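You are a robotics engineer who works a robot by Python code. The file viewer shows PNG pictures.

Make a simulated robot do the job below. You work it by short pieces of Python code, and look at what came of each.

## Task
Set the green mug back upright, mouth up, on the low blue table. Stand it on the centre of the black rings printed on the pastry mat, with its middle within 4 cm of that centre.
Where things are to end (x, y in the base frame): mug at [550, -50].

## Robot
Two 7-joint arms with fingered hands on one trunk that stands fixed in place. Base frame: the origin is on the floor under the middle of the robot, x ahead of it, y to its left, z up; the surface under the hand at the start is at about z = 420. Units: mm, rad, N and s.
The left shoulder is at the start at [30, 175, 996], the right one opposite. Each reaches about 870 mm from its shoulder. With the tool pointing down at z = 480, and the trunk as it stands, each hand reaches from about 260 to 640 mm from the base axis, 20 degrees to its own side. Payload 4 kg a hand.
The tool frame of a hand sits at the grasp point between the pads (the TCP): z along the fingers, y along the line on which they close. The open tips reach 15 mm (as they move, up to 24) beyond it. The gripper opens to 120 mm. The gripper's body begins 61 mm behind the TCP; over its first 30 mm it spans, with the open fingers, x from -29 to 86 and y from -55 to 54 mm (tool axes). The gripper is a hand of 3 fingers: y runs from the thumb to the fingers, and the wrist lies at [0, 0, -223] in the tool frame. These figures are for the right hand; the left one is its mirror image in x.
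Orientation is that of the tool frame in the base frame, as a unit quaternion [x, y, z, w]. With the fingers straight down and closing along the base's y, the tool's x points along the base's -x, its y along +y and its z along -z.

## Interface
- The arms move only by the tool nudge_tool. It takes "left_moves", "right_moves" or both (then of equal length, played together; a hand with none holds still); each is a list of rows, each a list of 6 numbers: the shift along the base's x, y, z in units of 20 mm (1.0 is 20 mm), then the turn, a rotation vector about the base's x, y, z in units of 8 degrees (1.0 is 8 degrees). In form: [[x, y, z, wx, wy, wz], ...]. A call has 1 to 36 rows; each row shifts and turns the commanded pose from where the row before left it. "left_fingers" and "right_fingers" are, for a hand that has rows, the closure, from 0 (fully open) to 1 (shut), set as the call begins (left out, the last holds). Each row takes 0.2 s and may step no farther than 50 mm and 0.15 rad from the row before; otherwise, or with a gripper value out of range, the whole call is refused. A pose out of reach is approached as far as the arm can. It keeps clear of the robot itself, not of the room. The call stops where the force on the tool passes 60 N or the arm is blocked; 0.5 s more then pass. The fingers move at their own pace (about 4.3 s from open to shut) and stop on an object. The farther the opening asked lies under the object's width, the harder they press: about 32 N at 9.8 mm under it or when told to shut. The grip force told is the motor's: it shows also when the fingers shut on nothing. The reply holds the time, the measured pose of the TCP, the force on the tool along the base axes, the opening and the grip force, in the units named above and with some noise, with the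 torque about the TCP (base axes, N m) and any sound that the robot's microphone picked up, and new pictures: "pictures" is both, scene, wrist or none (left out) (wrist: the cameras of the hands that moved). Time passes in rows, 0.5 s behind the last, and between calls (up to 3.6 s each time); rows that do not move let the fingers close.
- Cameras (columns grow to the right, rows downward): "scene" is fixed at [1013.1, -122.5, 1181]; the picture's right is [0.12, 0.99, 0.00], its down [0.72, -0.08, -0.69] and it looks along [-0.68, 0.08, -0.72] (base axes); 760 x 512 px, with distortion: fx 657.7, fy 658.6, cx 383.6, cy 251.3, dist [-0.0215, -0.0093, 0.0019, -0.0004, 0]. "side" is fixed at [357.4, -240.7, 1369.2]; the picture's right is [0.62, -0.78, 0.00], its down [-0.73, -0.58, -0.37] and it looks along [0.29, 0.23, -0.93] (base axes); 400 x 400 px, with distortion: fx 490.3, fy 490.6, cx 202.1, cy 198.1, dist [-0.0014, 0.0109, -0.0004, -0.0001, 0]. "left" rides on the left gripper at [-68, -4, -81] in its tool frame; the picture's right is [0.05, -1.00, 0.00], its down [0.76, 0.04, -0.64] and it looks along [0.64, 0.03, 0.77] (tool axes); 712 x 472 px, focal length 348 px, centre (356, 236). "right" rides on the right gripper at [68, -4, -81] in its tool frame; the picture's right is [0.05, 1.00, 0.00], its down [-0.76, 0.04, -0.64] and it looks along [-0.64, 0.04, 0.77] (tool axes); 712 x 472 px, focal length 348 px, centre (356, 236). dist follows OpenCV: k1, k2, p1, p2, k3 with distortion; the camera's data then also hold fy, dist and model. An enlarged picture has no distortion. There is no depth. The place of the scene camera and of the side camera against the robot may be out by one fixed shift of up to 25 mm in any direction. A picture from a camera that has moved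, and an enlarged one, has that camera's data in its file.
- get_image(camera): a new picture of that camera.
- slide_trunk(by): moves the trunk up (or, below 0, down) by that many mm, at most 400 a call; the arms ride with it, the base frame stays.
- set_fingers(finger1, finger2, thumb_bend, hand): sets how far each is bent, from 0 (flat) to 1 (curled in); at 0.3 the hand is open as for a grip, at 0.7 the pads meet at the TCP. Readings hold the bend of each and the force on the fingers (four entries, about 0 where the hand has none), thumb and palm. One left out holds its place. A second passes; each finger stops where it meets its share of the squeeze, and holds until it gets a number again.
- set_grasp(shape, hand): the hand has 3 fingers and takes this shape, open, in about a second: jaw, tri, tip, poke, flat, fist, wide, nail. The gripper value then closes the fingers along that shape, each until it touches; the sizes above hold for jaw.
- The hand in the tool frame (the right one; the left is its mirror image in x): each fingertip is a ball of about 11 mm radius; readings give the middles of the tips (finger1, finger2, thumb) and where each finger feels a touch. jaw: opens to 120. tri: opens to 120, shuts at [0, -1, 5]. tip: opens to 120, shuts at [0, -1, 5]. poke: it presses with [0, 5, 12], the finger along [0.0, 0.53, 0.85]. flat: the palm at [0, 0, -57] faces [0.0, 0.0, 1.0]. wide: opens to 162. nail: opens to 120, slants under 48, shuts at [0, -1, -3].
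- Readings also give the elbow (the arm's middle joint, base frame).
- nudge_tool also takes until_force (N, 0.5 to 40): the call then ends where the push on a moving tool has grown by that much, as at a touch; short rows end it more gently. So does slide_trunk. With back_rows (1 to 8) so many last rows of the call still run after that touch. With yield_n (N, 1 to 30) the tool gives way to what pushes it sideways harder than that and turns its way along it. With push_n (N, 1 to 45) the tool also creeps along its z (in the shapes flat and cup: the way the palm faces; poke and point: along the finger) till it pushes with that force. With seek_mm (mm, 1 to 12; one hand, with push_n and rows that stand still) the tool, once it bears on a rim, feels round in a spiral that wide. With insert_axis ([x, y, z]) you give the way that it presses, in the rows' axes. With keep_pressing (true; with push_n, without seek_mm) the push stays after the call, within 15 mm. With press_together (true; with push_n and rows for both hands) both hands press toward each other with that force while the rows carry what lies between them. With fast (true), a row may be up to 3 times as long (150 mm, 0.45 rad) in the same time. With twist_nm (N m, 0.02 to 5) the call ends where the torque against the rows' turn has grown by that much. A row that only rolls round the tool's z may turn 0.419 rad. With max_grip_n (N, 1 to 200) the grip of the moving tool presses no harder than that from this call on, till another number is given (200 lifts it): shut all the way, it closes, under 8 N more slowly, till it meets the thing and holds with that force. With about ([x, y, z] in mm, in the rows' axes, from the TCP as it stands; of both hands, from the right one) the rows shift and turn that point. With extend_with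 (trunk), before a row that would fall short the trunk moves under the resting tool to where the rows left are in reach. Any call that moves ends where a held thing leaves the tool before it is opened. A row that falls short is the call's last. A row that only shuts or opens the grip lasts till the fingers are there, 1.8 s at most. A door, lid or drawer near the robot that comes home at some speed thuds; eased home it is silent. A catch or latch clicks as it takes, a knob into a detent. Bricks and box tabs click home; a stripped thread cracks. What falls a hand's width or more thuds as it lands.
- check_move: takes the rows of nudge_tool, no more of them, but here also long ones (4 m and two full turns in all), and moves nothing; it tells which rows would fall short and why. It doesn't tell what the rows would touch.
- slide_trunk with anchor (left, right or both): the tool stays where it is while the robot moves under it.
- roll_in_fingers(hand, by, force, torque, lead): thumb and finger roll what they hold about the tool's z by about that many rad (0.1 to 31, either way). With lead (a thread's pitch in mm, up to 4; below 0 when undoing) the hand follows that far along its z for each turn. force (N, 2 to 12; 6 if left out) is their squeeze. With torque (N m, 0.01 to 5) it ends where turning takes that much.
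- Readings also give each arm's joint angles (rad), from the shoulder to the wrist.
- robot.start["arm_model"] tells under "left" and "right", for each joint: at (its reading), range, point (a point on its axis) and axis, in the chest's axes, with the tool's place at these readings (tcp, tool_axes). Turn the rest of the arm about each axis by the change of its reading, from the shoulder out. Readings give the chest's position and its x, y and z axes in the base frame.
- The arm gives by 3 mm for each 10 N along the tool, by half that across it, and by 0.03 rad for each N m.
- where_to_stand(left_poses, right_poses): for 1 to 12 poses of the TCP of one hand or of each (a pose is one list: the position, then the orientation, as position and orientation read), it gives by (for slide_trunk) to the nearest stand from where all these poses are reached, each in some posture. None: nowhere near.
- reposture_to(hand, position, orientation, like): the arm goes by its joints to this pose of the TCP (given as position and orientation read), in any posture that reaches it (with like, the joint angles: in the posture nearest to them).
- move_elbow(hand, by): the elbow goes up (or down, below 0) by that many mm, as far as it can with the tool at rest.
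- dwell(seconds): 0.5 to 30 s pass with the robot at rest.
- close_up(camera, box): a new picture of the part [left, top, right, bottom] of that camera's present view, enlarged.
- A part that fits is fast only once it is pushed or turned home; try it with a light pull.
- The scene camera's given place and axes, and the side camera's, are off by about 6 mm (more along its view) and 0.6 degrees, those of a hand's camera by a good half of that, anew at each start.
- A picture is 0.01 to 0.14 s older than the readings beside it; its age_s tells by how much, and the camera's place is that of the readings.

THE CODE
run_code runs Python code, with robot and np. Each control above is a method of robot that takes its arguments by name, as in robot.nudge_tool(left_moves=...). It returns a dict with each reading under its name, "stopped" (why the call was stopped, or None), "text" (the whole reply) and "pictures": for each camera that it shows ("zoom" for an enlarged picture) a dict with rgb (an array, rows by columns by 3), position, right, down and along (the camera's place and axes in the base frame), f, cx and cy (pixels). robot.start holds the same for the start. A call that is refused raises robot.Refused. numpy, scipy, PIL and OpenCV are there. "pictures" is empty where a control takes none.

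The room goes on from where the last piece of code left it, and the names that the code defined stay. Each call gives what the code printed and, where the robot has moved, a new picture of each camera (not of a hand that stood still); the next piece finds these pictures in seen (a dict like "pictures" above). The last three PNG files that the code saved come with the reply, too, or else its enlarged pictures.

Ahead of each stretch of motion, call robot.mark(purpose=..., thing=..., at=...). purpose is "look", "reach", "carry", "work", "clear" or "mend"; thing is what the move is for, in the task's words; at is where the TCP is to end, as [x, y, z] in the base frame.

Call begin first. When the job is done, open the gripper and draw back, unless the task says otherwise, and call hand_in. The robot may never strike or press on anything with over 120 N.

Request:
begin()

```text
The code runs in /workdir/runs/start0.
t: 0.0
left_position: [551.0, 134.7, 857.3]
left_orientation: [0.0, 1.0, 0.0, 0.0]
left_contact_force: [0.1, 0.5, 0.4]
left_moment: [-0.03, 0.02, -0.01]
left_opening: 119.8
left_finger_force: 0.1
left_shape: jaw
left_bend: [0.3, 0.3, 0.3]
left_finger forces: [0.1, 0.1, 0.0, 0.0, 0.1, 0.0]
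left_fingertips: [[-14.7, 71.0, 5.2], [14.6, 70.7, 4.7], [-0.2, -72.2, 2.9]]
left_joint angles: [-0.262, 0.77, -0.211, 1.438, -0.241, 0.995, 1.813]
left_elbow: [281.5, 192.0, 1215.4]
right_position: [421.5, -284.3, 824.5]
right_orientation: [0.0, 1.0, 0.0, -0.001]
right_contact_force: [0.9, -0.7, -0.3]
right_moment: [0.01, 0.03, 0.0]
right_opening: 120.0
right_finger_force: 0.1
right_shape: jaw
right_bend: [0.3, 0.3, 0.3]
right_finger forces: [0.0, 0.1, 0.0, 0.0, 0.0, 0.0]
right_fingertips: [[14.6, 70.1, 4.5], [-15.5, 70.1, 4.7], [-0.2, -71.7, 3.6]]
right_joint angles: [0.159, 0.417, -0.068, 1.991, -0.489, 0.717, -1.421]
right_elbow: [193.4, -299.4, 1255.9]
trunk travel left (down, up): [-57.0, 483.0]
chest position: [-0.3, -0.3, 995.2]
chest axes: [[1.0, 0.0004, -0.0004], [-0.0004, 1.0, 0.0], [0.0004, 0.0, 1.0]]
at 0 s; pictures: scene, right, left, side
```

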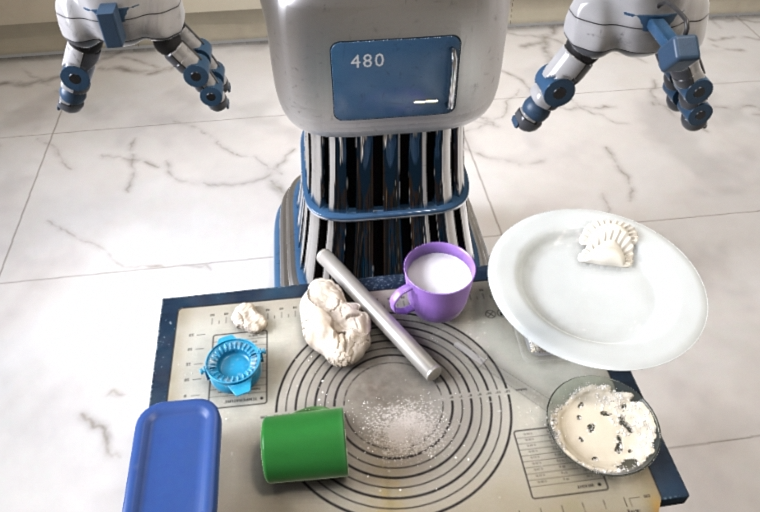

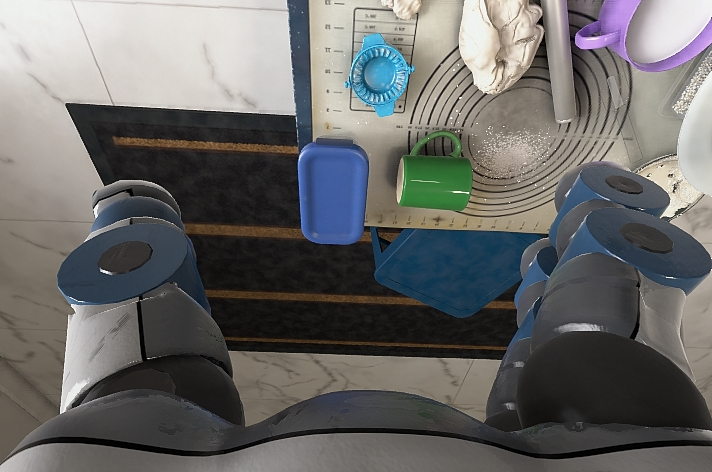

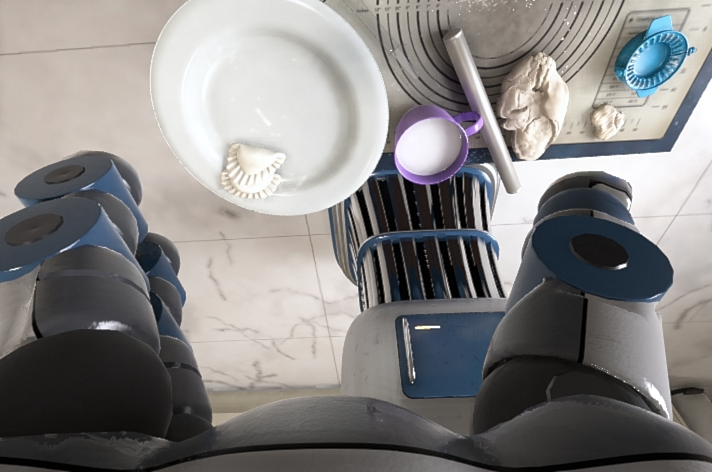

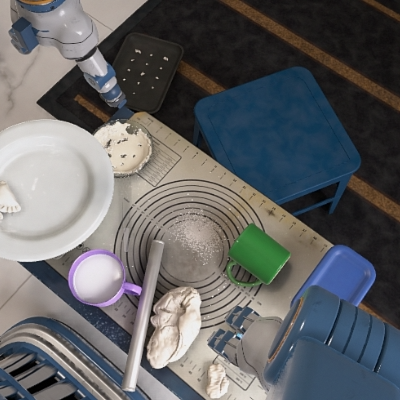

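```python
from PIL import Image
import json
S=robot.start
print(S.keys())
for k,p in S['pictures'].items():
    print(k,{a:(b if a!='rgb' else b.shape) for a,b in p.items()})
print(S['arm_model'])
z1=robot.close_up(camera='scene',box=[230,370,420,500])['pictures']['zoom']
z2=robot.close_up(camera='right',box=[370,105,550,235])['pictures']['zoom']
z3=robot.close_up(camera='side',box=[200,200,310,310])['pictures']['zoom']
for z in (z1,z2,z3): print({a:(b if a!='rgb' else b.shape) for a,b in z.items()})
```

```text
dict_keys(['stopped', 'text', 't', 'left_position', 'left_orientation', 'left_contact_force', 'left_moment', 'left_opening', 'left_finger_force', 'left_shape', 'left_bend', 'left_finger forces', 'left_fingertips', 'left_joint angles', 'left_elbow', 'right_position', 'right_orientation', 'right_contact_force', 'right_moment', 'right_opening', 'right_finger_force', 'right_shape', 'right_bend', 'right_finger forces', 'right_fingertips', 'right_joint angles', 'right_elbow', 'trunk travel left (down, up)', 'chest position', 'chest axes', 'pictures', 'arm_model'])
scene {'position': array([1013.1, -122.5, 1181. ]), 'right': array([0.1168, 0.9932, 0.    ]), 'down': array([ 0.7196, -0.0846, -0.6893]), 'along': array([-0.6845,  0.0805, -0.7245]), 'f': 657.7, 'cx': 383.6, 'cy': 251.3, 'fy': 658.6, 'dist': array([-0.0215, -0.0093,  0.0019, -0.0004,  0.    ]), 'model': 'radial', 'age_s': 0.037, 'rgb': (512, 760, 3)}
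right {'position': array([ 354.4, -289.4,  905.1]), 'right': array([-5.560e-02,  9.985e-01, -3.000e-04]), 'down': array([0.7634, 0.0428, 0.6445]), 'along': array([ 0.6435,  0.0357, -0.7646]), 'f': 347.9, 'cx': 356.0, 'cy': 236.0, 'age_s': 0.033, 'rgb': (472, 712, 3)}
left {'position': array([618.5, 131.1, 936.9]), 'right': array([-0.055 , -0.9985,  0.0012]), 'down': array([-0.7641,  0.043 ,  0.6436]), 'along': array([-0.6427,  0.0345, -0.7653]), 'f': 347.9, 'cx': 356.0, 'cy': 236.0, 'age_s': 0.037, 'rgb': (472, 712, 3)}
side {'position': array([ 357.4, -240.7, 1369.2]), 'right': array([ 0.6246, -0.7809,  0.    ]), 'down': array([-0.7255, -0.5803, -0.3699]), 'along': array([ 0.2888,  0.231 , -0.9291]), 'f': 490.3, 'cx': 202.1, 'cy': 198.1, 'fy': 490.6, 'dist': array([-0.0014,  0.0109, -0.0004, -0.0001,  0.    ]), 'model': 'radial', 'age_s': 0.047, 'rgb': (400, 400, 3)}
{'left': {'at': [-0.26145, 0.76986, -0.21153, 1.43867, -0.24068, 0.99536, 1.8134], 'range': [[-2.25147, 2.25147], [-1.46608, 2.05949], [-2.56563, 2.56563], [0.03491, 2.56563], [-2.86234, 2.86234], [-2.00713, 2.00713], [-3.00197, 3.00197]], 'point': [[29.6, 120.2, -150.1], [29.6, 175.0, 0.2], [96.7, 182.7, 73.7], [279.6, 193.0, 222.0], [380.2, 177.0, 197.9], [550.5, 135.0, 84.4], [550.5, 135.0, 14.4]], 'axis': [[-0.0004, 0.3429, 0.9394], [0.2586, 0.9074, -0.3312], [-0.6721, -0.0772, -0.7365], [0.1072, 0.9739, -0.1999], [-0.8149, 0.2013, 0.5436], [0.2399, 0.9708, 0.0002], [-0.0007, 0.0, 1.0]], 'slides': [False, False, False, False, False, False, False], 'tcp': [550.6, 135.0, -138.2], 'tool_axes': [[-1.0, -0.0004, -0.0007], [-0.0004, 1.0, 0.0], [0.0007, 0.0, -1.0]]}, 'right': {'at': [0.15795, 0.41661, -0.06754, 1.99072, -0.48904, 0.71716, -1.42105], 'range': [[-2.25147, 2.25147], [-1.46608, 2.05949], [-2.56563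, 2.56563], [0.03491, 2.56563], [-2.86234, 2.86234], [-2.00713, 2.00713], [-3.00197, 3.00197]], 'point': [[29.6, -120.1, -150.1], [29.6, -175.0, 0.2], [69.5, -212.3, 83.8], [194.5, -301.4, 262.6], [284.7, -304.8, 209.5], [420.5, -284.3, 52.1], [420.6, -284.3, -17.9]], 'axis': [[0.0004, 0.3429, -0.9394], [0.1572, 0.9277, 0.3387], [0.3993, -0.3734, 0.8374], [0.2179, 0.9258, 0.3089], [0.6503, 0.0983, -0.7533], [-0.1496, 0.9887, -0.0001], [0.0006, 0.0, -1.0]], 'slides': [False, False, False, False, False, False, False], 'tcp': [420.6, -284.3, -170.4], 'tool_axes': [[-1.0, -0.0005, -0.0006], [-0.0005, 1.0, 0.0], [0.0006, 0.0, -1.0]]}}
{'position': array([1013.1, -122.5, 1181. ]), 'right': array([0.1168, 0.9932, 0.    ]), 'down': array([ 0.7196, -0.0846, -0.6893]), 'along': array([-0.6845,  0.0805, -0.7245]), 'f': 2578.7, 'cx': 610.3, 'cy': -464.8, 'age_s': 0.037, 'rgb': (511, 760, 3)}
{'position': array([ 354.4, -289.4,  905.1]), 'right': array([-5.560e-02,  9.985e-01, -3.000e-04]), 'down': array([0.7634, 0.0428, 0.6445]), 'along': array([ 0.6435,  0.0357, -0.7646]), 'f': 1263.2, 'cx': -21.6, 'cy': 475.6, 'age_s': 0.033, 'rgb': (472, 712, 3)}
{'position': array([ 357.4, -240.7, 1369.2]), 'right': array([ 0.6246, -0.7809,  0.    ]), 'down': array([-0.7255, -0.5803, -0.3699]), 'along': array([ 0.2888,  0.231 , -0.9291]), 'f': 1782.0, 'cx': 7.6, 'cy': -6.8, 'age_s': 0.047, 'rgb': (400, 400, 3)}
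at 0 s; pictures: 002_zoom.png, 003_zoom.png, 004_zoom.png
```

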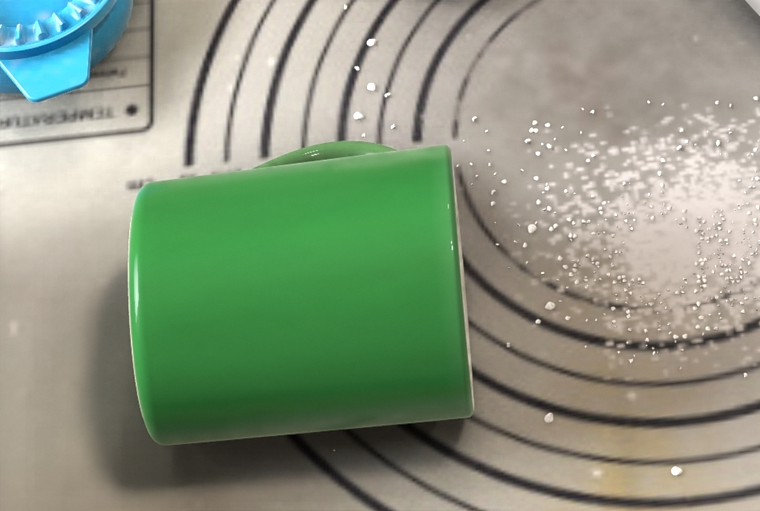

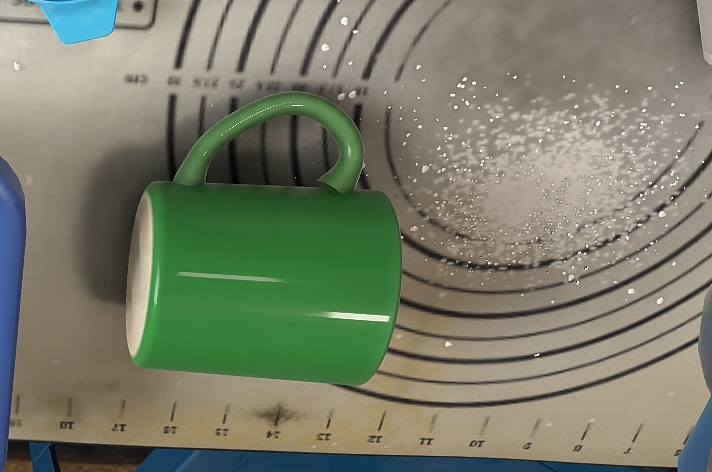

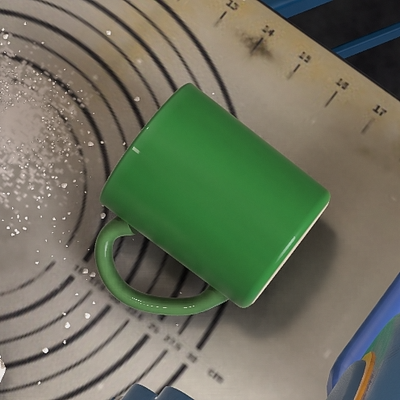

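```python
a=robot.close_up(camera='right',box=[385,145,445,215])['pictures']['zoom']
b=robot.close_up(camera='scene',box=[315,395,385,490])['pictures']['zoom']
c=robot.close_up(camera='scene',box=[100,220,560,512])['pictures']['zoom']
```

```text
at 0 s; pictures: 005_zoom.png, 006_zoom.png, 007_zoom.png
```

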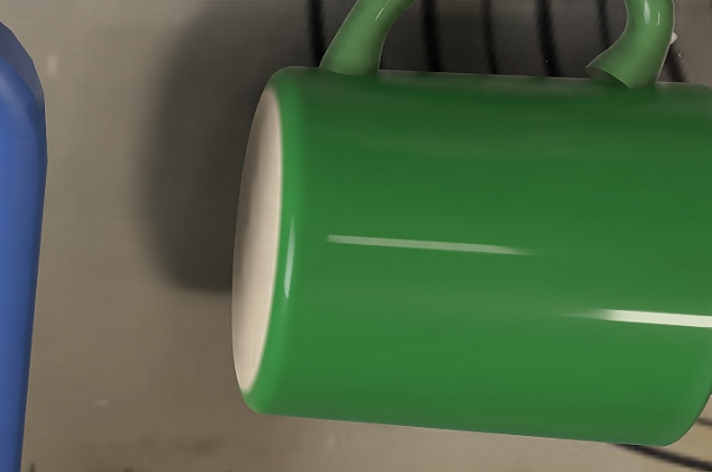

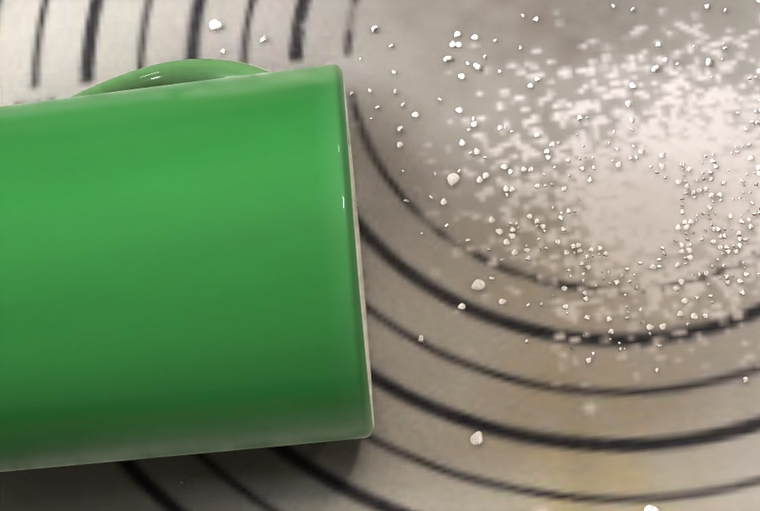

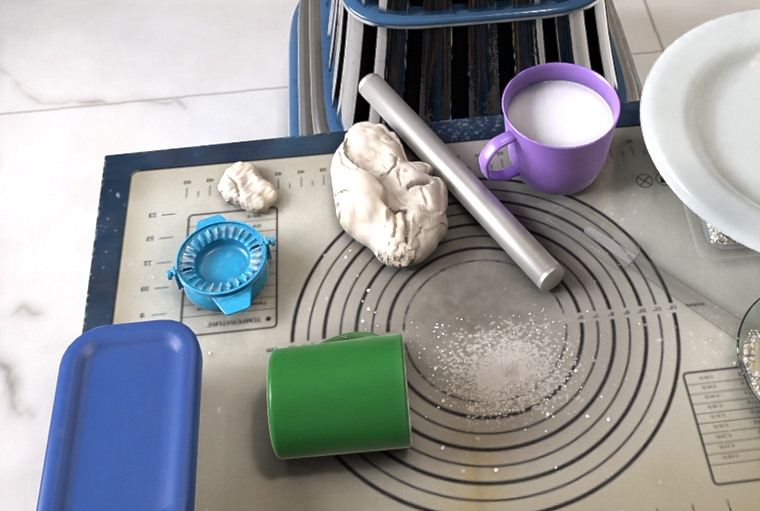

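```python
import cv2
from scipy.optimize import least_squares
from scipy.spatial.transform import Rotation as R
P0=S['pictures']
def ray(p,u,v):
    fy=p.get('fy',p['f'])
    if 'dist' in p:
        K=np.array([[p['f'],0,p['cx']],[0,fy,p['cy']],[0,0,1]])
        x,y=cv2.undistortPoints(np.array([[[u,v]]],float),K,np.array(p['dist']))[0,0]
    else:
        x,y=(u-p['cx'])/p['f'],(v-p['cy'])/fy
    d=x*np.array(p['right'])+y*np.array(p['down'])+np.array(p['along'])
    return np.array(p['position']),d/np.linalg.norm(d)
def onz(p,u,v,z):
    o,d=ray(p,u,v); return o+d*(z-o[2])/d[2]
def proj(p,X):
    X=np.atleast_2d(X)-p['position']
    x=X@p['right'];y=X@p['down'];z=X@p['along']
    x=x/z;y=y/z
    if 'dist' in p:
        k1,k2,p1,p2,k3=p['dist'];r2=x*x+y*y
        g=1+k1*r2+k2*r2**2
        x,y=x*g+2*p1*x*y+p2*(r2+2*x*x),y*g+p1*(r2+2*y*y)+2*p2*x*y
    return np.c_[x*p['f']+p['cx'],y*p.get('fy',p['f'])+p['cy']]
def tri(*obs):
    A=np.zeros((3,3));b=np.zeros(3);L=[]
    for p,u,v in obs:
        o,d=ray(p,u,v);M=np.eye(3)-np.outer(d,d);A+=M;b+=M@o;L.append((o,M))
    X=np.linalg.solve(A,b)
    return X.round(1),[round(float(np.linalg.norm(M@(X-o))),1) for o,M in L]
np.set_printoptions(suppress=True,precision=2,linewidth=160)
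# crumbs
print('crumb',tri((z1,549,417),(z2,448,344)))
print('crumb2',tri((z1,677,471),(z2,536,355)))
print('crumb3',tri((z1,371,42),(z2,345,20)))
print('cm',tri((z1,137,184),(z2,136,78),(z3,216,377)))
for k,p in P0.items(): Image.fromarray(p['rgb']).resize((p['rgb'].shape[1]*2,p['rgb'].shape[0]*2),Image.LANCZOS).save(f'big_{k}.png')
zs=robot.close_up(camera='side',box=[100,160,300,360])['pictures']['zoom']
zr=robot.close_up(camera='right',box=[280,0,660,252])['pictures']['zoom']
zl=robot.close_up(camera='left',box=[370,0,712,226])['pictures']['zoom']
Image.fromarray(zs['rgb']).resize((800,800),Image.LANCZOS).save('a.png');Image.fromarray(zr['rgb']).save('b.png');Image.fromarray(zl['rgb']).save('c.png')
```

```text
crumb (array([663.4, -83.3, 439.2]), [19.3, 19.3])
crumb2 (array([675.8, -41.8, 427.8]), [24.7, 24.7])
crumb3 (array([ 524.7, -143.9,  425.3]), [3.7, 3.7])
cm (array([ 557.2, -223.2,  406.8]), [6.3, 9.3, 5.0])
at 0 s; pictures: a.png, b.png, c.png
```

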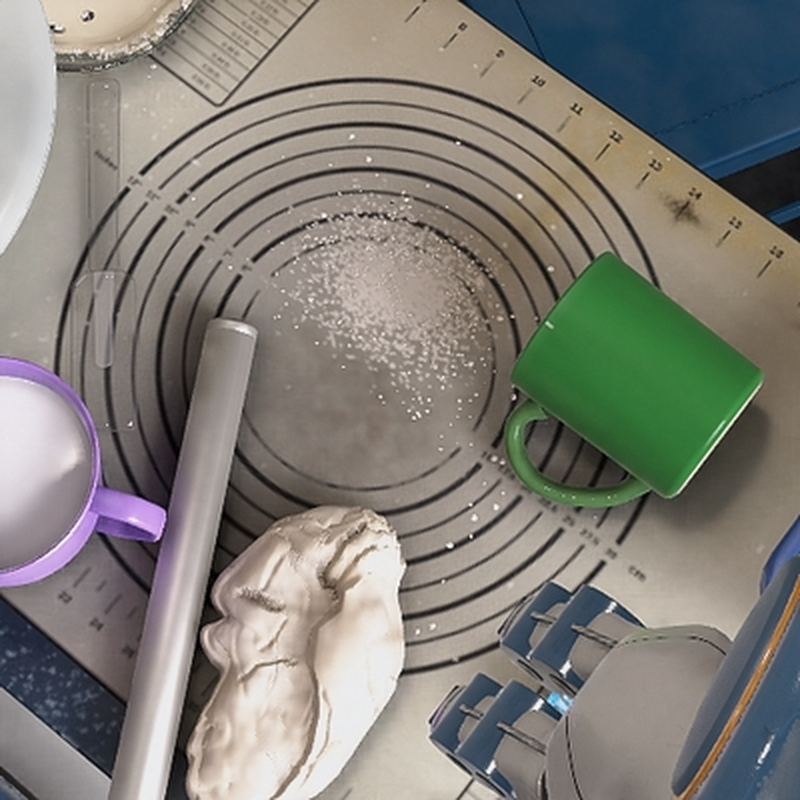

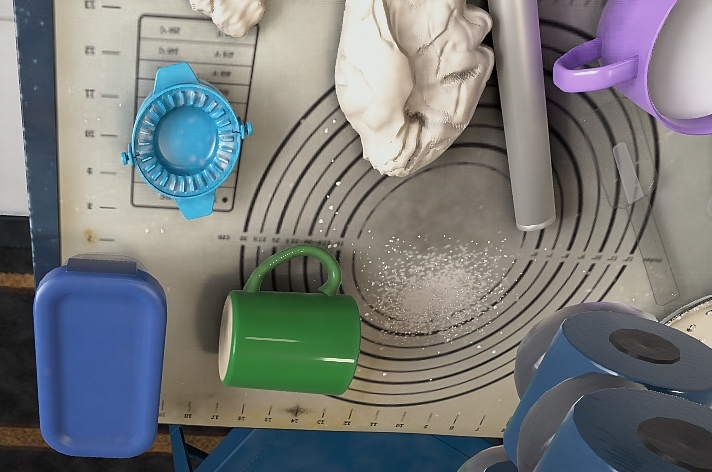

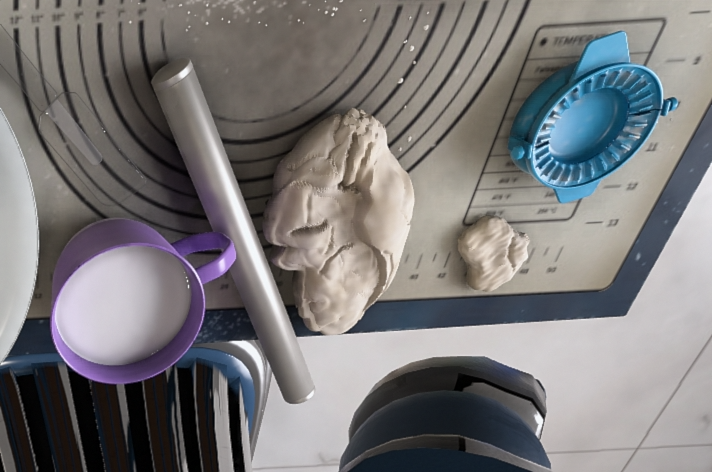

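```python
def rect(p,z,x0=380,x1=740,y0=-380,y1=160,s=2):
    xs=np.arange(x0,x1,1/s);ys=np.arange(y0,y1,1/s)
    X,Y=np.meshgrid(xs,ys,indexing='ij')
    uv=proj(p,np.c_[X.ravel(),Y.ravel(),np.full(X.size,z)]).reshape(*X.shape,2).astype(np.float32)
    im=cv2.remap(p['rgb'],uv[...,0],uv[...,1],cv2.INTER_CUBIC)
    return im
def grid(im,x0=380,y0=-380,s=2):
    im=im.copy()
    for x in range(400,760,50):
        for y in range(-350,160,50):
            cv2.drawMarker(im,(int((y-y0)*s),int((x-x0)*s)),(255,0,0),cv2.MARKER_CROSS,8 if (x,y)!=(550,-50) else 20)
    return im
for n,p in (('a',zr),('b',c),('c',zs)):
    Image.fromarray(grid(rect(p,421))).save(n+'.png')
```

```text
at 0 s; pictures: a.png, b.png, c.png
```

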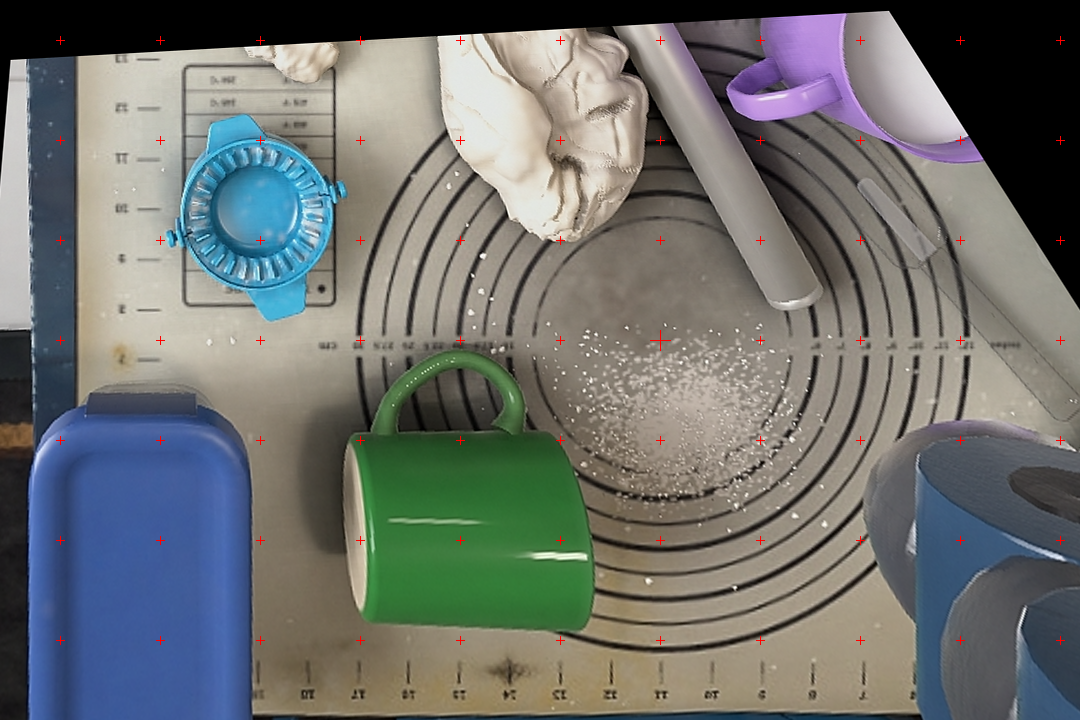

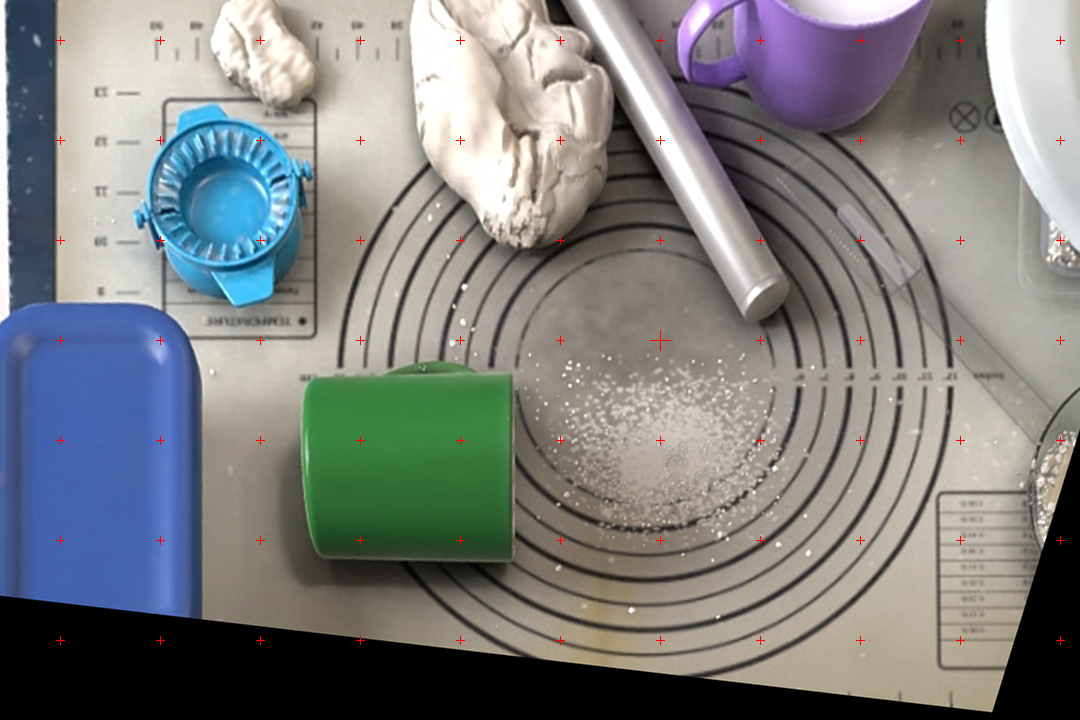

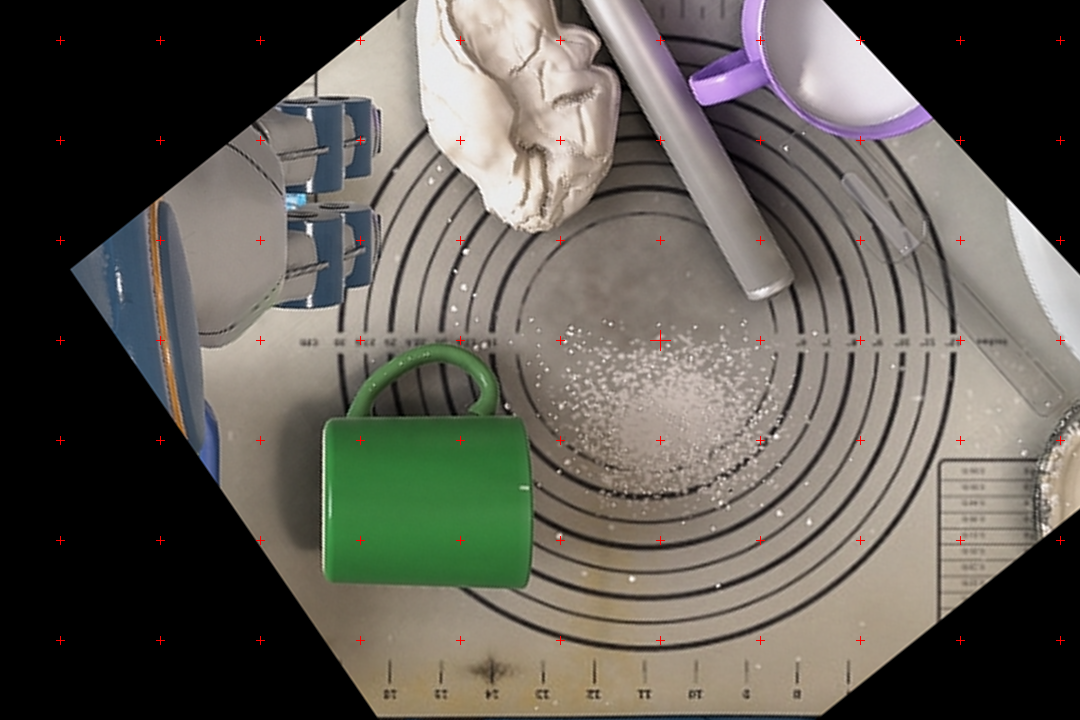

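```python
def shifted(p,d):
    q=dict(p);q['position']=np.array(p['position'])+np.array(d);return q
dR=[-2,-1.5,0];dS=[-18.5,7,0];dD=[-1,6,0]
Z1=shifted(z1,dS);Z2=shifted(z2,dR);Z3=shifted(z3,dD)
def gmask(p):
    im=p['rgb'].astype(int)
    m=((im[...,1]-im[...,0]>15)&(im[...,1]-im[...,2]>15)).astype(np.uint8)
    n,l,st,_=cv2.connectedComponentsWithStats(m)
    m=(l==1+np.argmax(st[1:,4])).astype(np.uint8)
    return cv2.morphologyEx(m,cv2.MORPH_CLOSE,np.ones((15,15),np.uint8))
obs=[(Z1,[(160,181),(230,172),(420,148),(452,160),(463,260),(471,350),(473,400),(450,418),(300,433),(180,443),(140,410),(129,300),(131,220)]),
(Z2,[(165,181),(260,185),(370,190),(401,230),(400,290),(383,360),(350,385),(250,376),(155,369),(127,330),(128,260),(138,210)]),
(Z3,[(200,89),(260,138),(322,187),(318,221),(287,261),(260,296),(235,303),(180,268),(110,212),(104,188),(135,140),(175,94)])]
def cyl(par):
    x,y,z,yaw,r,L=par[:6]
    ax=np.array([-np.sin(yaw),np.cos(yaw),0]);u=np.array([np.cos(yaw),np.sin(yaw),0]);w=np.array([0,0,1.])
    t=np.linspace(0,2*np.pi,180,endpoint=False)[:,None]
    ring=np.cos(t)*u+np.sin(t)*w
    C=np.array([x,y,z])
    return np.vstack([C+ax*L/2+r*ring,C-ax*(L/2-4)+r*ring,C-ax*L/2+(r-4)*ring])
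def res(par):
    out=[]
    for p,pts in obs:
        h=cv2.convexHull(proj(p,cyl(par)).astype(np.float32))
        sc=np.linalg.norm(par[:3]-p['position'])/p['f']
        out+=[cv2.pointPolygonTest(h,(float(u),float(v)),True)*sc for u,v in pts]
    return np.array(out)
f=least_squares(res,[620,-165,461,0.01,40,95],diff_step=None,x_scale=[1,1,1,.01,1,1],jac=lambda x:np.array([(res(x+np.eye(6)[i]*h)-res(x-np.eye(6)[i]*h))/(2*h) for i,h in enumerate([.2,.2,.2,.002,.2,.2])]).T)
print(f.x,f.x[3],f.fun)
print('handle top',tri((Z2,293,102),(Z3,130,296)), tri((Z2,293,91),(Z3,124,303),(Z1,335,141)))
print('handle roots',tri((Z2,190,183),(Z3,218,294)),tri((Z2,338,187),(Z3,122,225)))
C=shifted(c,dS);ZR=shifted(zr,dR);ZS=shifted(zs,dD)
SC=shifted(P0['scene'],dS);SD=shifted(P0['side'],dD);RC=shifted(P0['right'],dR)
print('pin end',tri((C,551,279),(ZS,116,163),(ZR,536,224)))
print('dough tip',tri((C,398,255),(ZS,178,260),(ZR,395,165)))
print('press',tri((C,222,258),(ZR,187,143)))
b1=robot.close_up(camera='side',box=[280,230,390,340])['pictures']['zoom']
b2=robot.close_up(camera='right',box=[250,125,430,255])['pictures']['zoom']
b3=robot.close_up(camera='scene',box=[430,190,760,512])['pictures']['zoom']
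```

```text
[ 617.07 -164.7   460.47   -0.01   38.66   94.9 ] -0.006927183421194117 [ 1.04  0.37 -1.34 -0.73 -1.59 -1.91 -1.39 -0.44 -0.17  0.67  0.65  0.52  0.62  0.99  0.35 -0.23 -0.28  0.29 -0.19 -1.3   0.3   1.18  1.72  1.25  2.11 -2.06
 -0.26  0.9  -2.6  -2.04 -2.12  1.19 -2.05 -1.36  1.93  1.8   2.05]
handle top (array([ 550.5, -159.7,  439.5]), [1.7, 1.7]) (array([ 548.3, -156.9,  430.8]), [0.2, 3.0, 3.1])
handle roots (array([ 577. , -196.7,  457. ]), [0.5, 0.5]) (array([ 577. , -136.3,  452.2]), [0.7, 0.7])
pin end (array([521. ,   7.5, 435.9]), [0.6, 1.3, 1.0])
dough tip (array([ 484.9, -108.4,  439.1]), [5.9, 7.1, 1.4])
press (array([ 477.6, -255.2,  447. ]), [0.7, 0.7])
at 0 s; pictures: 011_zoom.png, 012_zoom.png, 013_zoom.png
```

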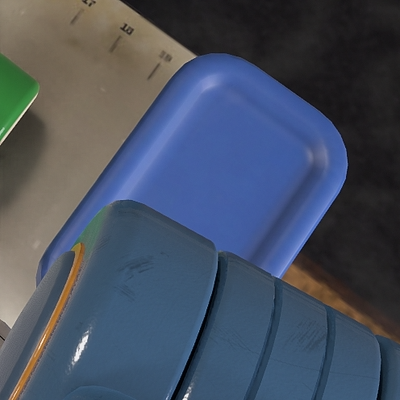

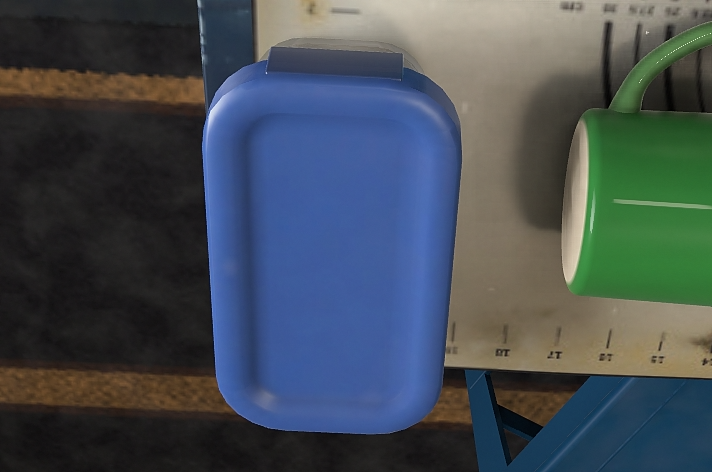

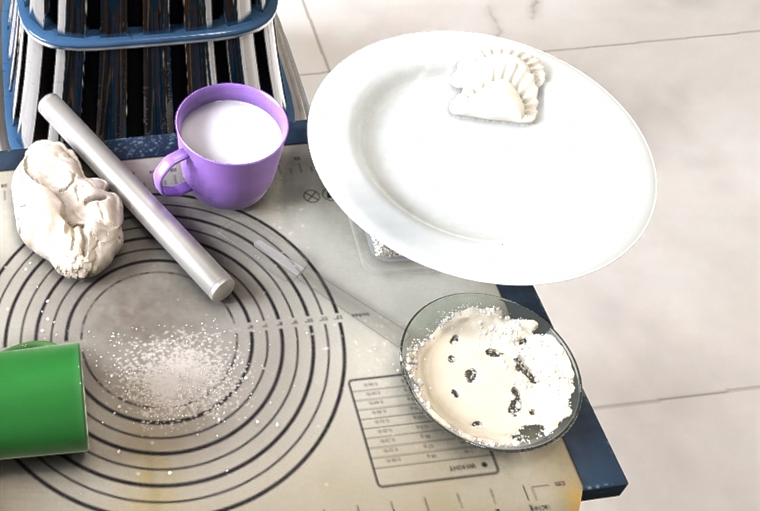

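```python
def cyl(par):
    x,y,z,yaw,r,L,rb,pit=par
    ax=np.array([-np.sin(yaw)*np.cos(pit),np.cos(yaw)*np.cos(pit),np.sin(pit)]);u=np.array([np.cos(yaw),np.sin(yaw),0]);w=np.cross(u,ax)
    t=np.linspace(0,2*np.pi,180,endpoint=False)[:,None]
    ring=np.cos(t)*u+np.sin(t)*w
    C_=np.array([x,y,z])
    return np.vstack([C_+ax*L/2+r*ring,C_-ax*(L/2-4)+rb*ring,C_-ax*L/2+(rb-4)*ring])
hs=[.2,.2,.2,.002,.2,.2,.2,.002]
def fit(x0): return least_squares(res,x0,x_scale=hs,jac=lambda x:np.array([(res(x+np.eye(8)[i]*h)-res(x-np.eye(8)[i]*h))/(2*h) for i,h in enumerate(hs)]).T)
f=fit([617,-165,461,0.0,40,95,38,0]);print(f.x,np.degrees(f.x[[3,7]]),f.fun)
B1=shifted(b1,dD);B2=shifted(b2,dR)
print('box corners',tri((B1,213,82),(B2,400,398)),tri((B1,316,155),(B2,262,398)),tri((B2,412,125),(C,176,341)),tri((B2,255,122),(C,88,347)))
for z in (480,500,520): print(z,onz(B2,460,150,z),onz(C,201,380,z),onz(B1,120,160,z))
# handle outline on candidate planes
for th in (18,22,26,30):
    n=np.array([-np.sin(np.radians(th)),0,np.cos(np.radians(th))]);e=np.array([-np.cos(np.radians(th)),0,-np.sin(np.radians(th))])
    out=[]
    for p in (Z2,Z3,Z1):
        m=gmask(p);h=np.zeros_like(m);cv2.fillConvexPoly(h,cv2.convexHull(proj(p,cyl(f.x)).astype(np.int32)),1)
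        h=cv2.dilate(h,np.ones((7,7),np.uint8));v,u=np.nonzero(m&(1-h))
        X=[]
        for uu,vv in zip(u,v):
            o,d=ray(p,uu,vv);X.append(o+d*((f.x[:3]-o)@n)/(d@n))
        X=np.array(X);rr=(X-f.x[:3])@e;out.append((rr.max().round(1),X[rr.argmax(),1].round(1)))
    print(th,out)
def grasp_R(a,b):
    a,b=np.radians([a,b]);z=np.cos(a)*np.array([np.sin(b),0,-np.cos(b)])+np.sin(a)*np.array([0,-1,0]);y=np.array([np.cos(b),0,np.sin(b)])
    return R.from_matrix(np.c_[np.cross(y,z),y,z])
for a_,b_ in ((30,10),(28,8),(25,10),(25,6),(25,15)):
    Rg=grasp_R(a_,b_);pg=np.array([617,-160,460])-Rg.apply([0,0,13])
    Rp=R.from_euler('z',3,degrees=True)*R.from_euler('x',90,degrees=True)*Rg;pp=np.array([553,-53,473])-Rp.apply([0,0,13])
    print(a_,b_,robot.where_to_stand(right_poses=[list(pg)+list(Rg.as_quat()),list(pp)+list(Rp.as_quat())])['text'])
```

```text
[ 616.99 -164.97  460.49   -0.01   39.86   95.01   37.64    0.02] [-0.35  1.24] [-0.36 -0.22  0.3  -0.98 -1.12 -1.25 -0.87  0.2  -0.26  0.01  0.8   1.32  1.21  0.44  0.45  0.61 -0.09  0.08 -0.11  0.33  0.4  -0.19  1.66  0.86  1.73 -0.86
 -0.31 -0.41 -2.71 -2.47 -2.4   0.44 -2.11 -0.47  1.74  1.01  1.53]
box corners (array([ 704.5, -279.3,  484.4]), [1.8, 1.8]) (array([ 702.9, -339.2,  490.1]), [2.4, 2.4]) (array([ 572.8, -279.1,  484.8]), [0.4, 0.4]) (array([ 573. , -338.1,  489.4]), [1.6, 1.6])
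480 [ 584.8  -260.74  480.  ] [ 603.26 -260.18  480.  ] [ 642.89 -266.73  480.  ]
500 [ 573.87 -262.16  500.  ] [ 614.42 -256.05  500.  ] [ 636.45 -266.01  500.  ]
520 [ 562.93 -263.58  520.  ] [ 625.59 -251.92  520.  ] [ 630.   -265.29  520.  ]
18 [(np.float64(74.3), np.float64(-155.2)), (np.float64(73.5), np.float64(-155.3)), (np.float64(67.4), np.float64(-151.8))]
22 [(np.float64(74.1), np.float64(-153.8)), (np.float64(74.3), np.float64(-154.9)), (np.float64(73.4), np.float64(-152.2))]
26 [(np.float64(74.2), np.float64(-152.4)), (np.float64(75.4), np.float64(-154.4)), (np.float64(81.0), np.float64(-152.6))]
30 [(np.float64(74.7), np.float64(-151.0)), (np.float64(77.0), np.float64(-154.0)), (np.float64(91.0), np.float64(-153.1))]
30 10 by: None
28 8 by: None
25 10 by: None
25 6 by: None
25 15 by: None
at 0 s; pictures: scene, side
```

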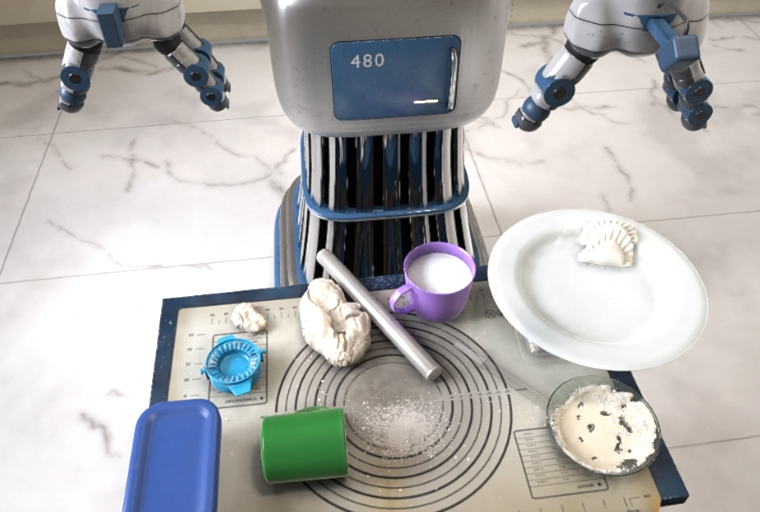

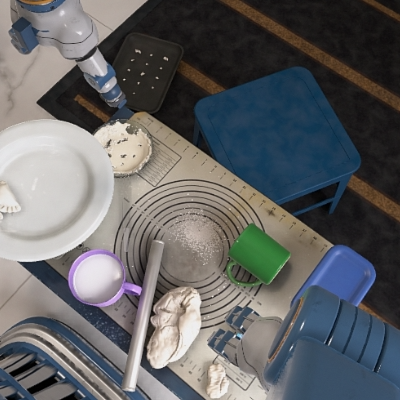

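```python
AM=S['arm_model']['right']
pts=np.array(AM['point']);axs=np.array(AM['axis']);q0=np.array(AM['at']);rng=np.array(AM['range'])
def fk(q,chest=995.2):
    Rm=np.eye(3);t=np.zeros(3);J=[]
    for i in range(7):
        Ri=R.from_rotvec(axs[i]/np.linalg.norm(axs[i])*(q[i]-q0[i])).as_matrix()
        J.append(Rm@pts[i]+t)
        t=t+Rm@(pts[i]-Ri@pts[i]);Rm=Rm@Ri
    off=np.array([0,0,chest])
    return Rm@np.array(AM['tcp'])+t+off,R.from_matrix(Rm@np.array(AM['tool_axes']).T),np.array(J)+off
for e in (0.035,0.2,0.4,0.6,0.8,1.0):
    q=q0.copy();q[3]=e;J=fk(q)[2];print(e,np.linalg.norm(J[5]-J[1]))
def wts(p,Rr): return robot.where_to_stand(right_poses=[list(p)+list(Rr.as_quat())])['text']
for a_,b_ in ((30,10),(25,10),(25,15),(20,10),(15,10),(20,15),(30,20),(0,10),(0,20)):
    Rg=grasp_R(a_,b_);pg=np.array([617,-160,460])-Rg.apply([0,0,13])
    print('g',a_,b_,np.linalg.norm(pg-Rg.apply([0,0,223])-[30,-175,939]).round(),wts(pg,Rg))
for a_ in (20,30):
  for yw in (3,-10,-30,-65):
    Rp=R.from_euler('z',yw,degrees=True)*R.from_euler('x',90,degrees=True)*grasp_R(a_,10);pp=np.array([553,-53,473])-Rp.apply([0,0,13])
    print('p',a_,yw,np.linalg.norm(pp-Rp.apply([0,0,223])-[30,-175,939]).round(),wts(pp,Rp))
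```

```text
0.035 641.1411665379912
0.2 643.9703853973899
0.4 641.5364245808436
0.6 632.7025786899427
0.8 617.5575460645172
1.0 596.2534534965898
g 30 10 632.0 by: None
g 25 10 623.0 by: None
g 25 15 608.0 by: None
g 20 10 615.0 by: None
g 15 10 608.0 by: None
g 20 15 600.0 by: None
g 30 20 606.0 by: None
g 0 10 599.0 by: None
g 0 20 568.0 by: 0.0
p 20 3 636.0 by: None
p 20 -10 597.0 by: None
p 20 -30 544.0 by: 0.0
p 20 -65 498.0 by: 0.0
p 30 3 613.0 by: None
p 30 -10 576.0 by: 0.0
p 30 -30 525.0 by: 0.0
p 30 -65 482.0 by: 0.0
at 0 s; pictures: scene, side
```

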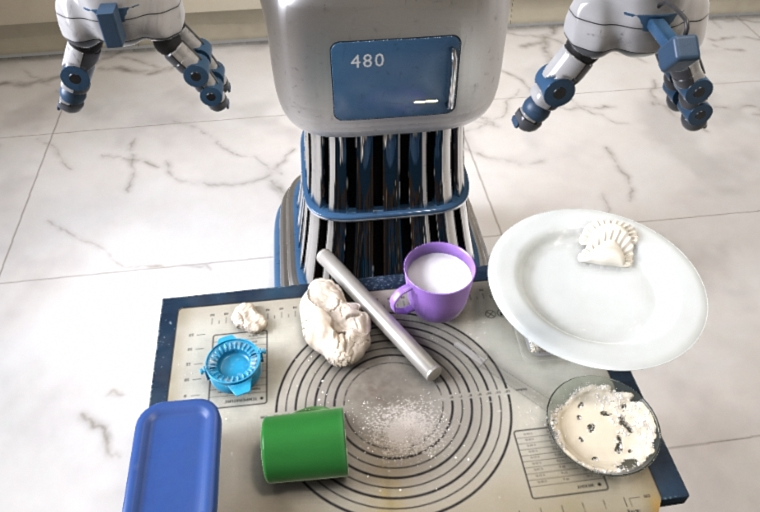

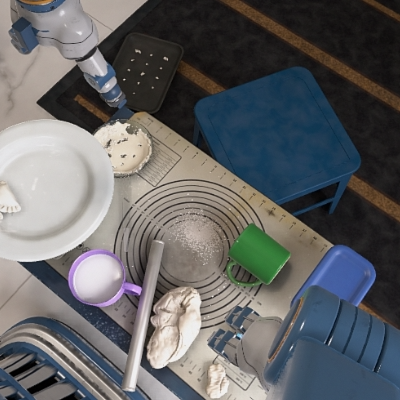

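```python
up=np.array([0,0,56.])
p_now=np.array(S['right_position']);R_now=R.from_quat(S['right_orientation'])
def rows_from(poses,p,Rr):
    out=[]
    for pn,Rn in poses:
        out.append(list((np.array(pn)-p)/20)+list((Rn*Rr.inv()).as_rotvec()/np.radians(8)));p,Rr=np.array(pn),Rn
    return [[float(v) for v in r] for r in out]
for a_,b_ in ((30,10),(25,10),(25,6),(25,15),(20,10),(30,15),(30,20)):
    Rg=grasp_R(a_,b_);pg=np.array([617,-160,460])-Rg.apply([0,0,13])
    r=robot.check_move(right_moves=rows_from([(pg+up-Rg.apply([0,0,80]),Rg),(pg+up,Rg)],p_now,R_now))
    print('g',a_,b_,np.linalg.norm(pg-Rg.apply([0,0,223])-[30,-175,939]).round(),wts(pg+up,Rg),r['text'])
for a_ in (25,30):
  for yw in (10,3,0,-10):
    Rp=R.from_euler('z',yw,degrees=True)*R.from_euler('x',90,degrees=True)*grasp_R(a_,10);pp=np.array([553,-53,473])-Rp.apply([0,0,13])
    print('p',a_,yw,np.linalg.norm(pp-Rp.apply([0,0,223])-[30,-175,939]).round(),wts(pp+up,Rp))
```

```text
g 30 10 632.0 by: None every row is in reach
right fingertips at the last pose, as now bent (base frame): [[685.0, -143.0, 528.0], [683.0, -169.0, 543.0], [544.0, -155.0, 512.0]]
g 25 10 623.0 by: None every row is in reach
right fingertips at the last pose, as now bent (base frame): [[685.0, -143.0, 529.0], [683.0, -170.0, 542.0], [544.0, -156.0, 513.0]]
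g 25 6 635.0 by: None every row is in reach
right fingertips at the last pose, as now bent (base frame): [[686.0, -143.0, 525.0], [685.0, -170.0, 537.0], [544.0, -156.0, 518.0]]
g 25 15 608.0 by: 0.0 every row is in reach
right fingertips at the last pose, as now bent (base frame): [[684.0, -143.0, 535.0], [681.0, -170.0, 548.0], [545.0, -156.0, 507.0]]
g 20 10 615.0 by: None every row is in reach
right fingertips at the last pose, as now bent (base frame): [[685.0, -143.0, 531.0], [683.0, -171.0, 541.0], [544.0, -157.0, 513.0]]
g 30 15 618.0 by: None every row is in reach
right fingertips at the last pose, as now bent (base frame): [[684.0, -143.0, 534.0], [680.0, -169.0, 548.0], [545.0, -155.0, 506.0]]
g 30 20 606.0 by: 0.0 every row is in reach
right fingertips at the last pose, as now bent (base frame): [[683.0, -143.0, 540.0], [677.0, -169.0, 554.0], [546.0, -155.0, 500.0]]
p 25 10 645.0 by: None
p 25 3 624.0 by: None
p 25 0 615.0 by: None
p 25 -10 585.0 by: 0.0
p 30 10 634.0 by: None
p 30 3 613.0 by: None
p 30 0 604.0 by: 0.0
p 30 -10 576.0 by: 0.0
at 0 s; pictures: scene, side
```

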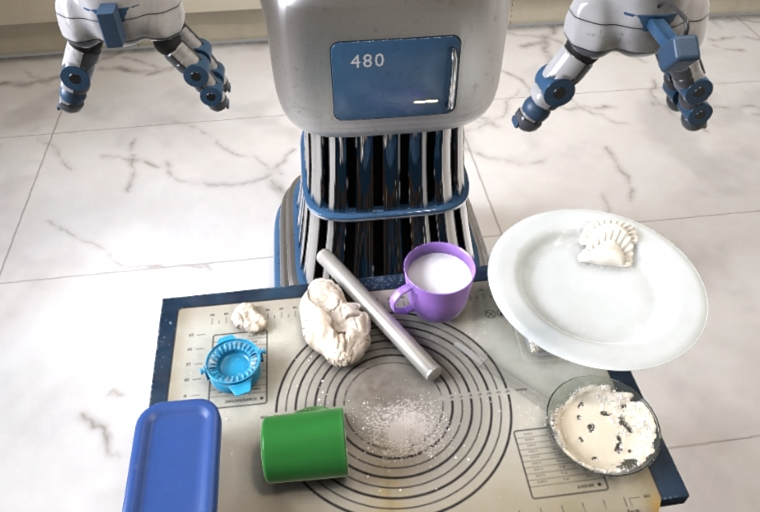

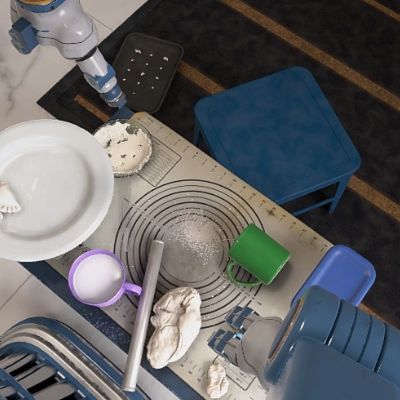

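```python
from scipy.spatial.transform import Slerp
def ease(n): 
    t=np.arange(1,n+1)/n; return 0.5-0.5*np.cos(np.pi*t)
def line(p0,R0,p1,R1,n):
    sl=Slerp([0,1],R.concatenate([R0,R1]))
    return [(p0+(p1-p0)*s,sl(min(s,1))) for s in ease(n)]
def show(r):
    for k in ('stopped','t','right_position','right_orientation','right_contact_force','right_moment','right_opening','right_finger_force','right_bend','right_finger forces','right_fingertips','right_joint angles','right_elbow','chest position'): print(k,r.get(k))
Rg=grasp_R(26,8);pg=np.array([617,-160,460.5])-Rg.apply([0,0,13])
pre=pg+[-9,15,70]
robot.mark(purpose='reach',thing='green mug',at=[float(v) for v in pg])
r=robot.slide_trunk(by=-56);show(r)
cp=np.array(r['right_position']);cR=R.from_quat(r['right_orientation'])
rows=rows_from(line(cp,cR,pre,Rg,20),cp,cR)
ck=robot.check_move(right_moves=rows+rows_from([(pg,Rg)],pre,Rg));print(ck['text'])
if 'every row is in reach' in ck['text']:
    r=robot.nudge_tool(right_moves=rows,right_fingers=0.15);print(r['text']);cp,cR=pre,Rg
print(pre,Rg.as_quat())
```

```text
stopped None
t 1.3
right_position [422.5, -283.4, 768.7]
right_orientation [-0.001, 1.0, 0.0, -0.001]
right_contact_force [0.0, -0.4, 0.4]
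right_moment [-0.01, -0.03, -0.03]
right_opening 120.0
right_finger_force 0.1
right_bend [0.3, 0.3, 0.3]
right_finger forces [0.1, 0.1, 0.1, 0.0, 0.0, 0.0]
right_fingertips [[14.6, 70.1, 4.5], [-15.5, 70.1, 4.7], [-0.2, -71.7, 3.6]]
right_joint angles [0.157, 0.417, -0.066, 1.988, -0.489, 0.719, -1.422]
right_elbow [194.8, -300.0, 1200.5]
chest position [1.0, 0.2, 939.9]
every row is in reach
right fingertips at the last pose, as now bent (base frame): [[685.0, -144.0, 471.0], [683.0, -171.0, 484.0], [543.0, -157.0, 460.0]]
t: 5.7
left_position: [551.0, 135.8, 800.5]
left_orientation: [0.0, 1.0, 0.0, 0.0]
left_contact_force: [-0.7, 0.0, -1.1]
left_moment: [0.03, 0.01, 0.03]
left_opening: 119.8
left_finger_force: 0.0
left_shape: jaw
left_bend: [0.3, 0.3, 0.3]
left_finger forces: [0.0, 0.0, 0.1, 0.0, 0.1, 0.0]
left_fingertips: [[-14.7, 71.0, 5.2], [14.6, 70.7, 4.7], [-0.2, -72.2, 2.9]]
left_joint angles: [-0.262, 0.77, -0.213, 1.44, -0.239, 0.995, 1.813]
left_elbow: [281.2, 192.1, 1162.3]
right_position: [603.6, -140.3, 541.2]
right_orientation: [0.698, 0.677, -0.11, 0.207]
right_contact_force: [-0.2, 0.1, -0.2]
right_moment: [-0.03, -0.01, -0.03]
right_opening: 102.1
right_finger_force: 0.2
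right_shape: jaw
right_bend: [0.36, 0.36, 0.36]
right_finger forces: [0.0, 0.0, 0.1, 0.0, 0.1, 0.0]
right_fingertips: [[15.1, 61.5, 4.9], [-15.0, 61.2, 4.8], [0.7, -62.0, 2.6]]
right_joint angles: [-0.431, 1.613, -0.7, 1.002, -0.138, 0.728, 0.506]
right_elbow: [339.7, -52.9, 943.1]
right joints allow a turn about the tool's z of: [2.967, -3.84]
trunk travel left (down, up): [-1.0, 539.0]
chest position: [1.1, 0.2, 939.8]
chest axes: [[1.0, 0.0003, -0.0005], [-0.0003, 1.0, 0.0], [0.0005, 0.0, 1.0]]
[ 606.37 -139.3   542.07] [ 0.7   0.68 -0.11  0.21]
at 6 s; pictures: scene, right, left, side
```

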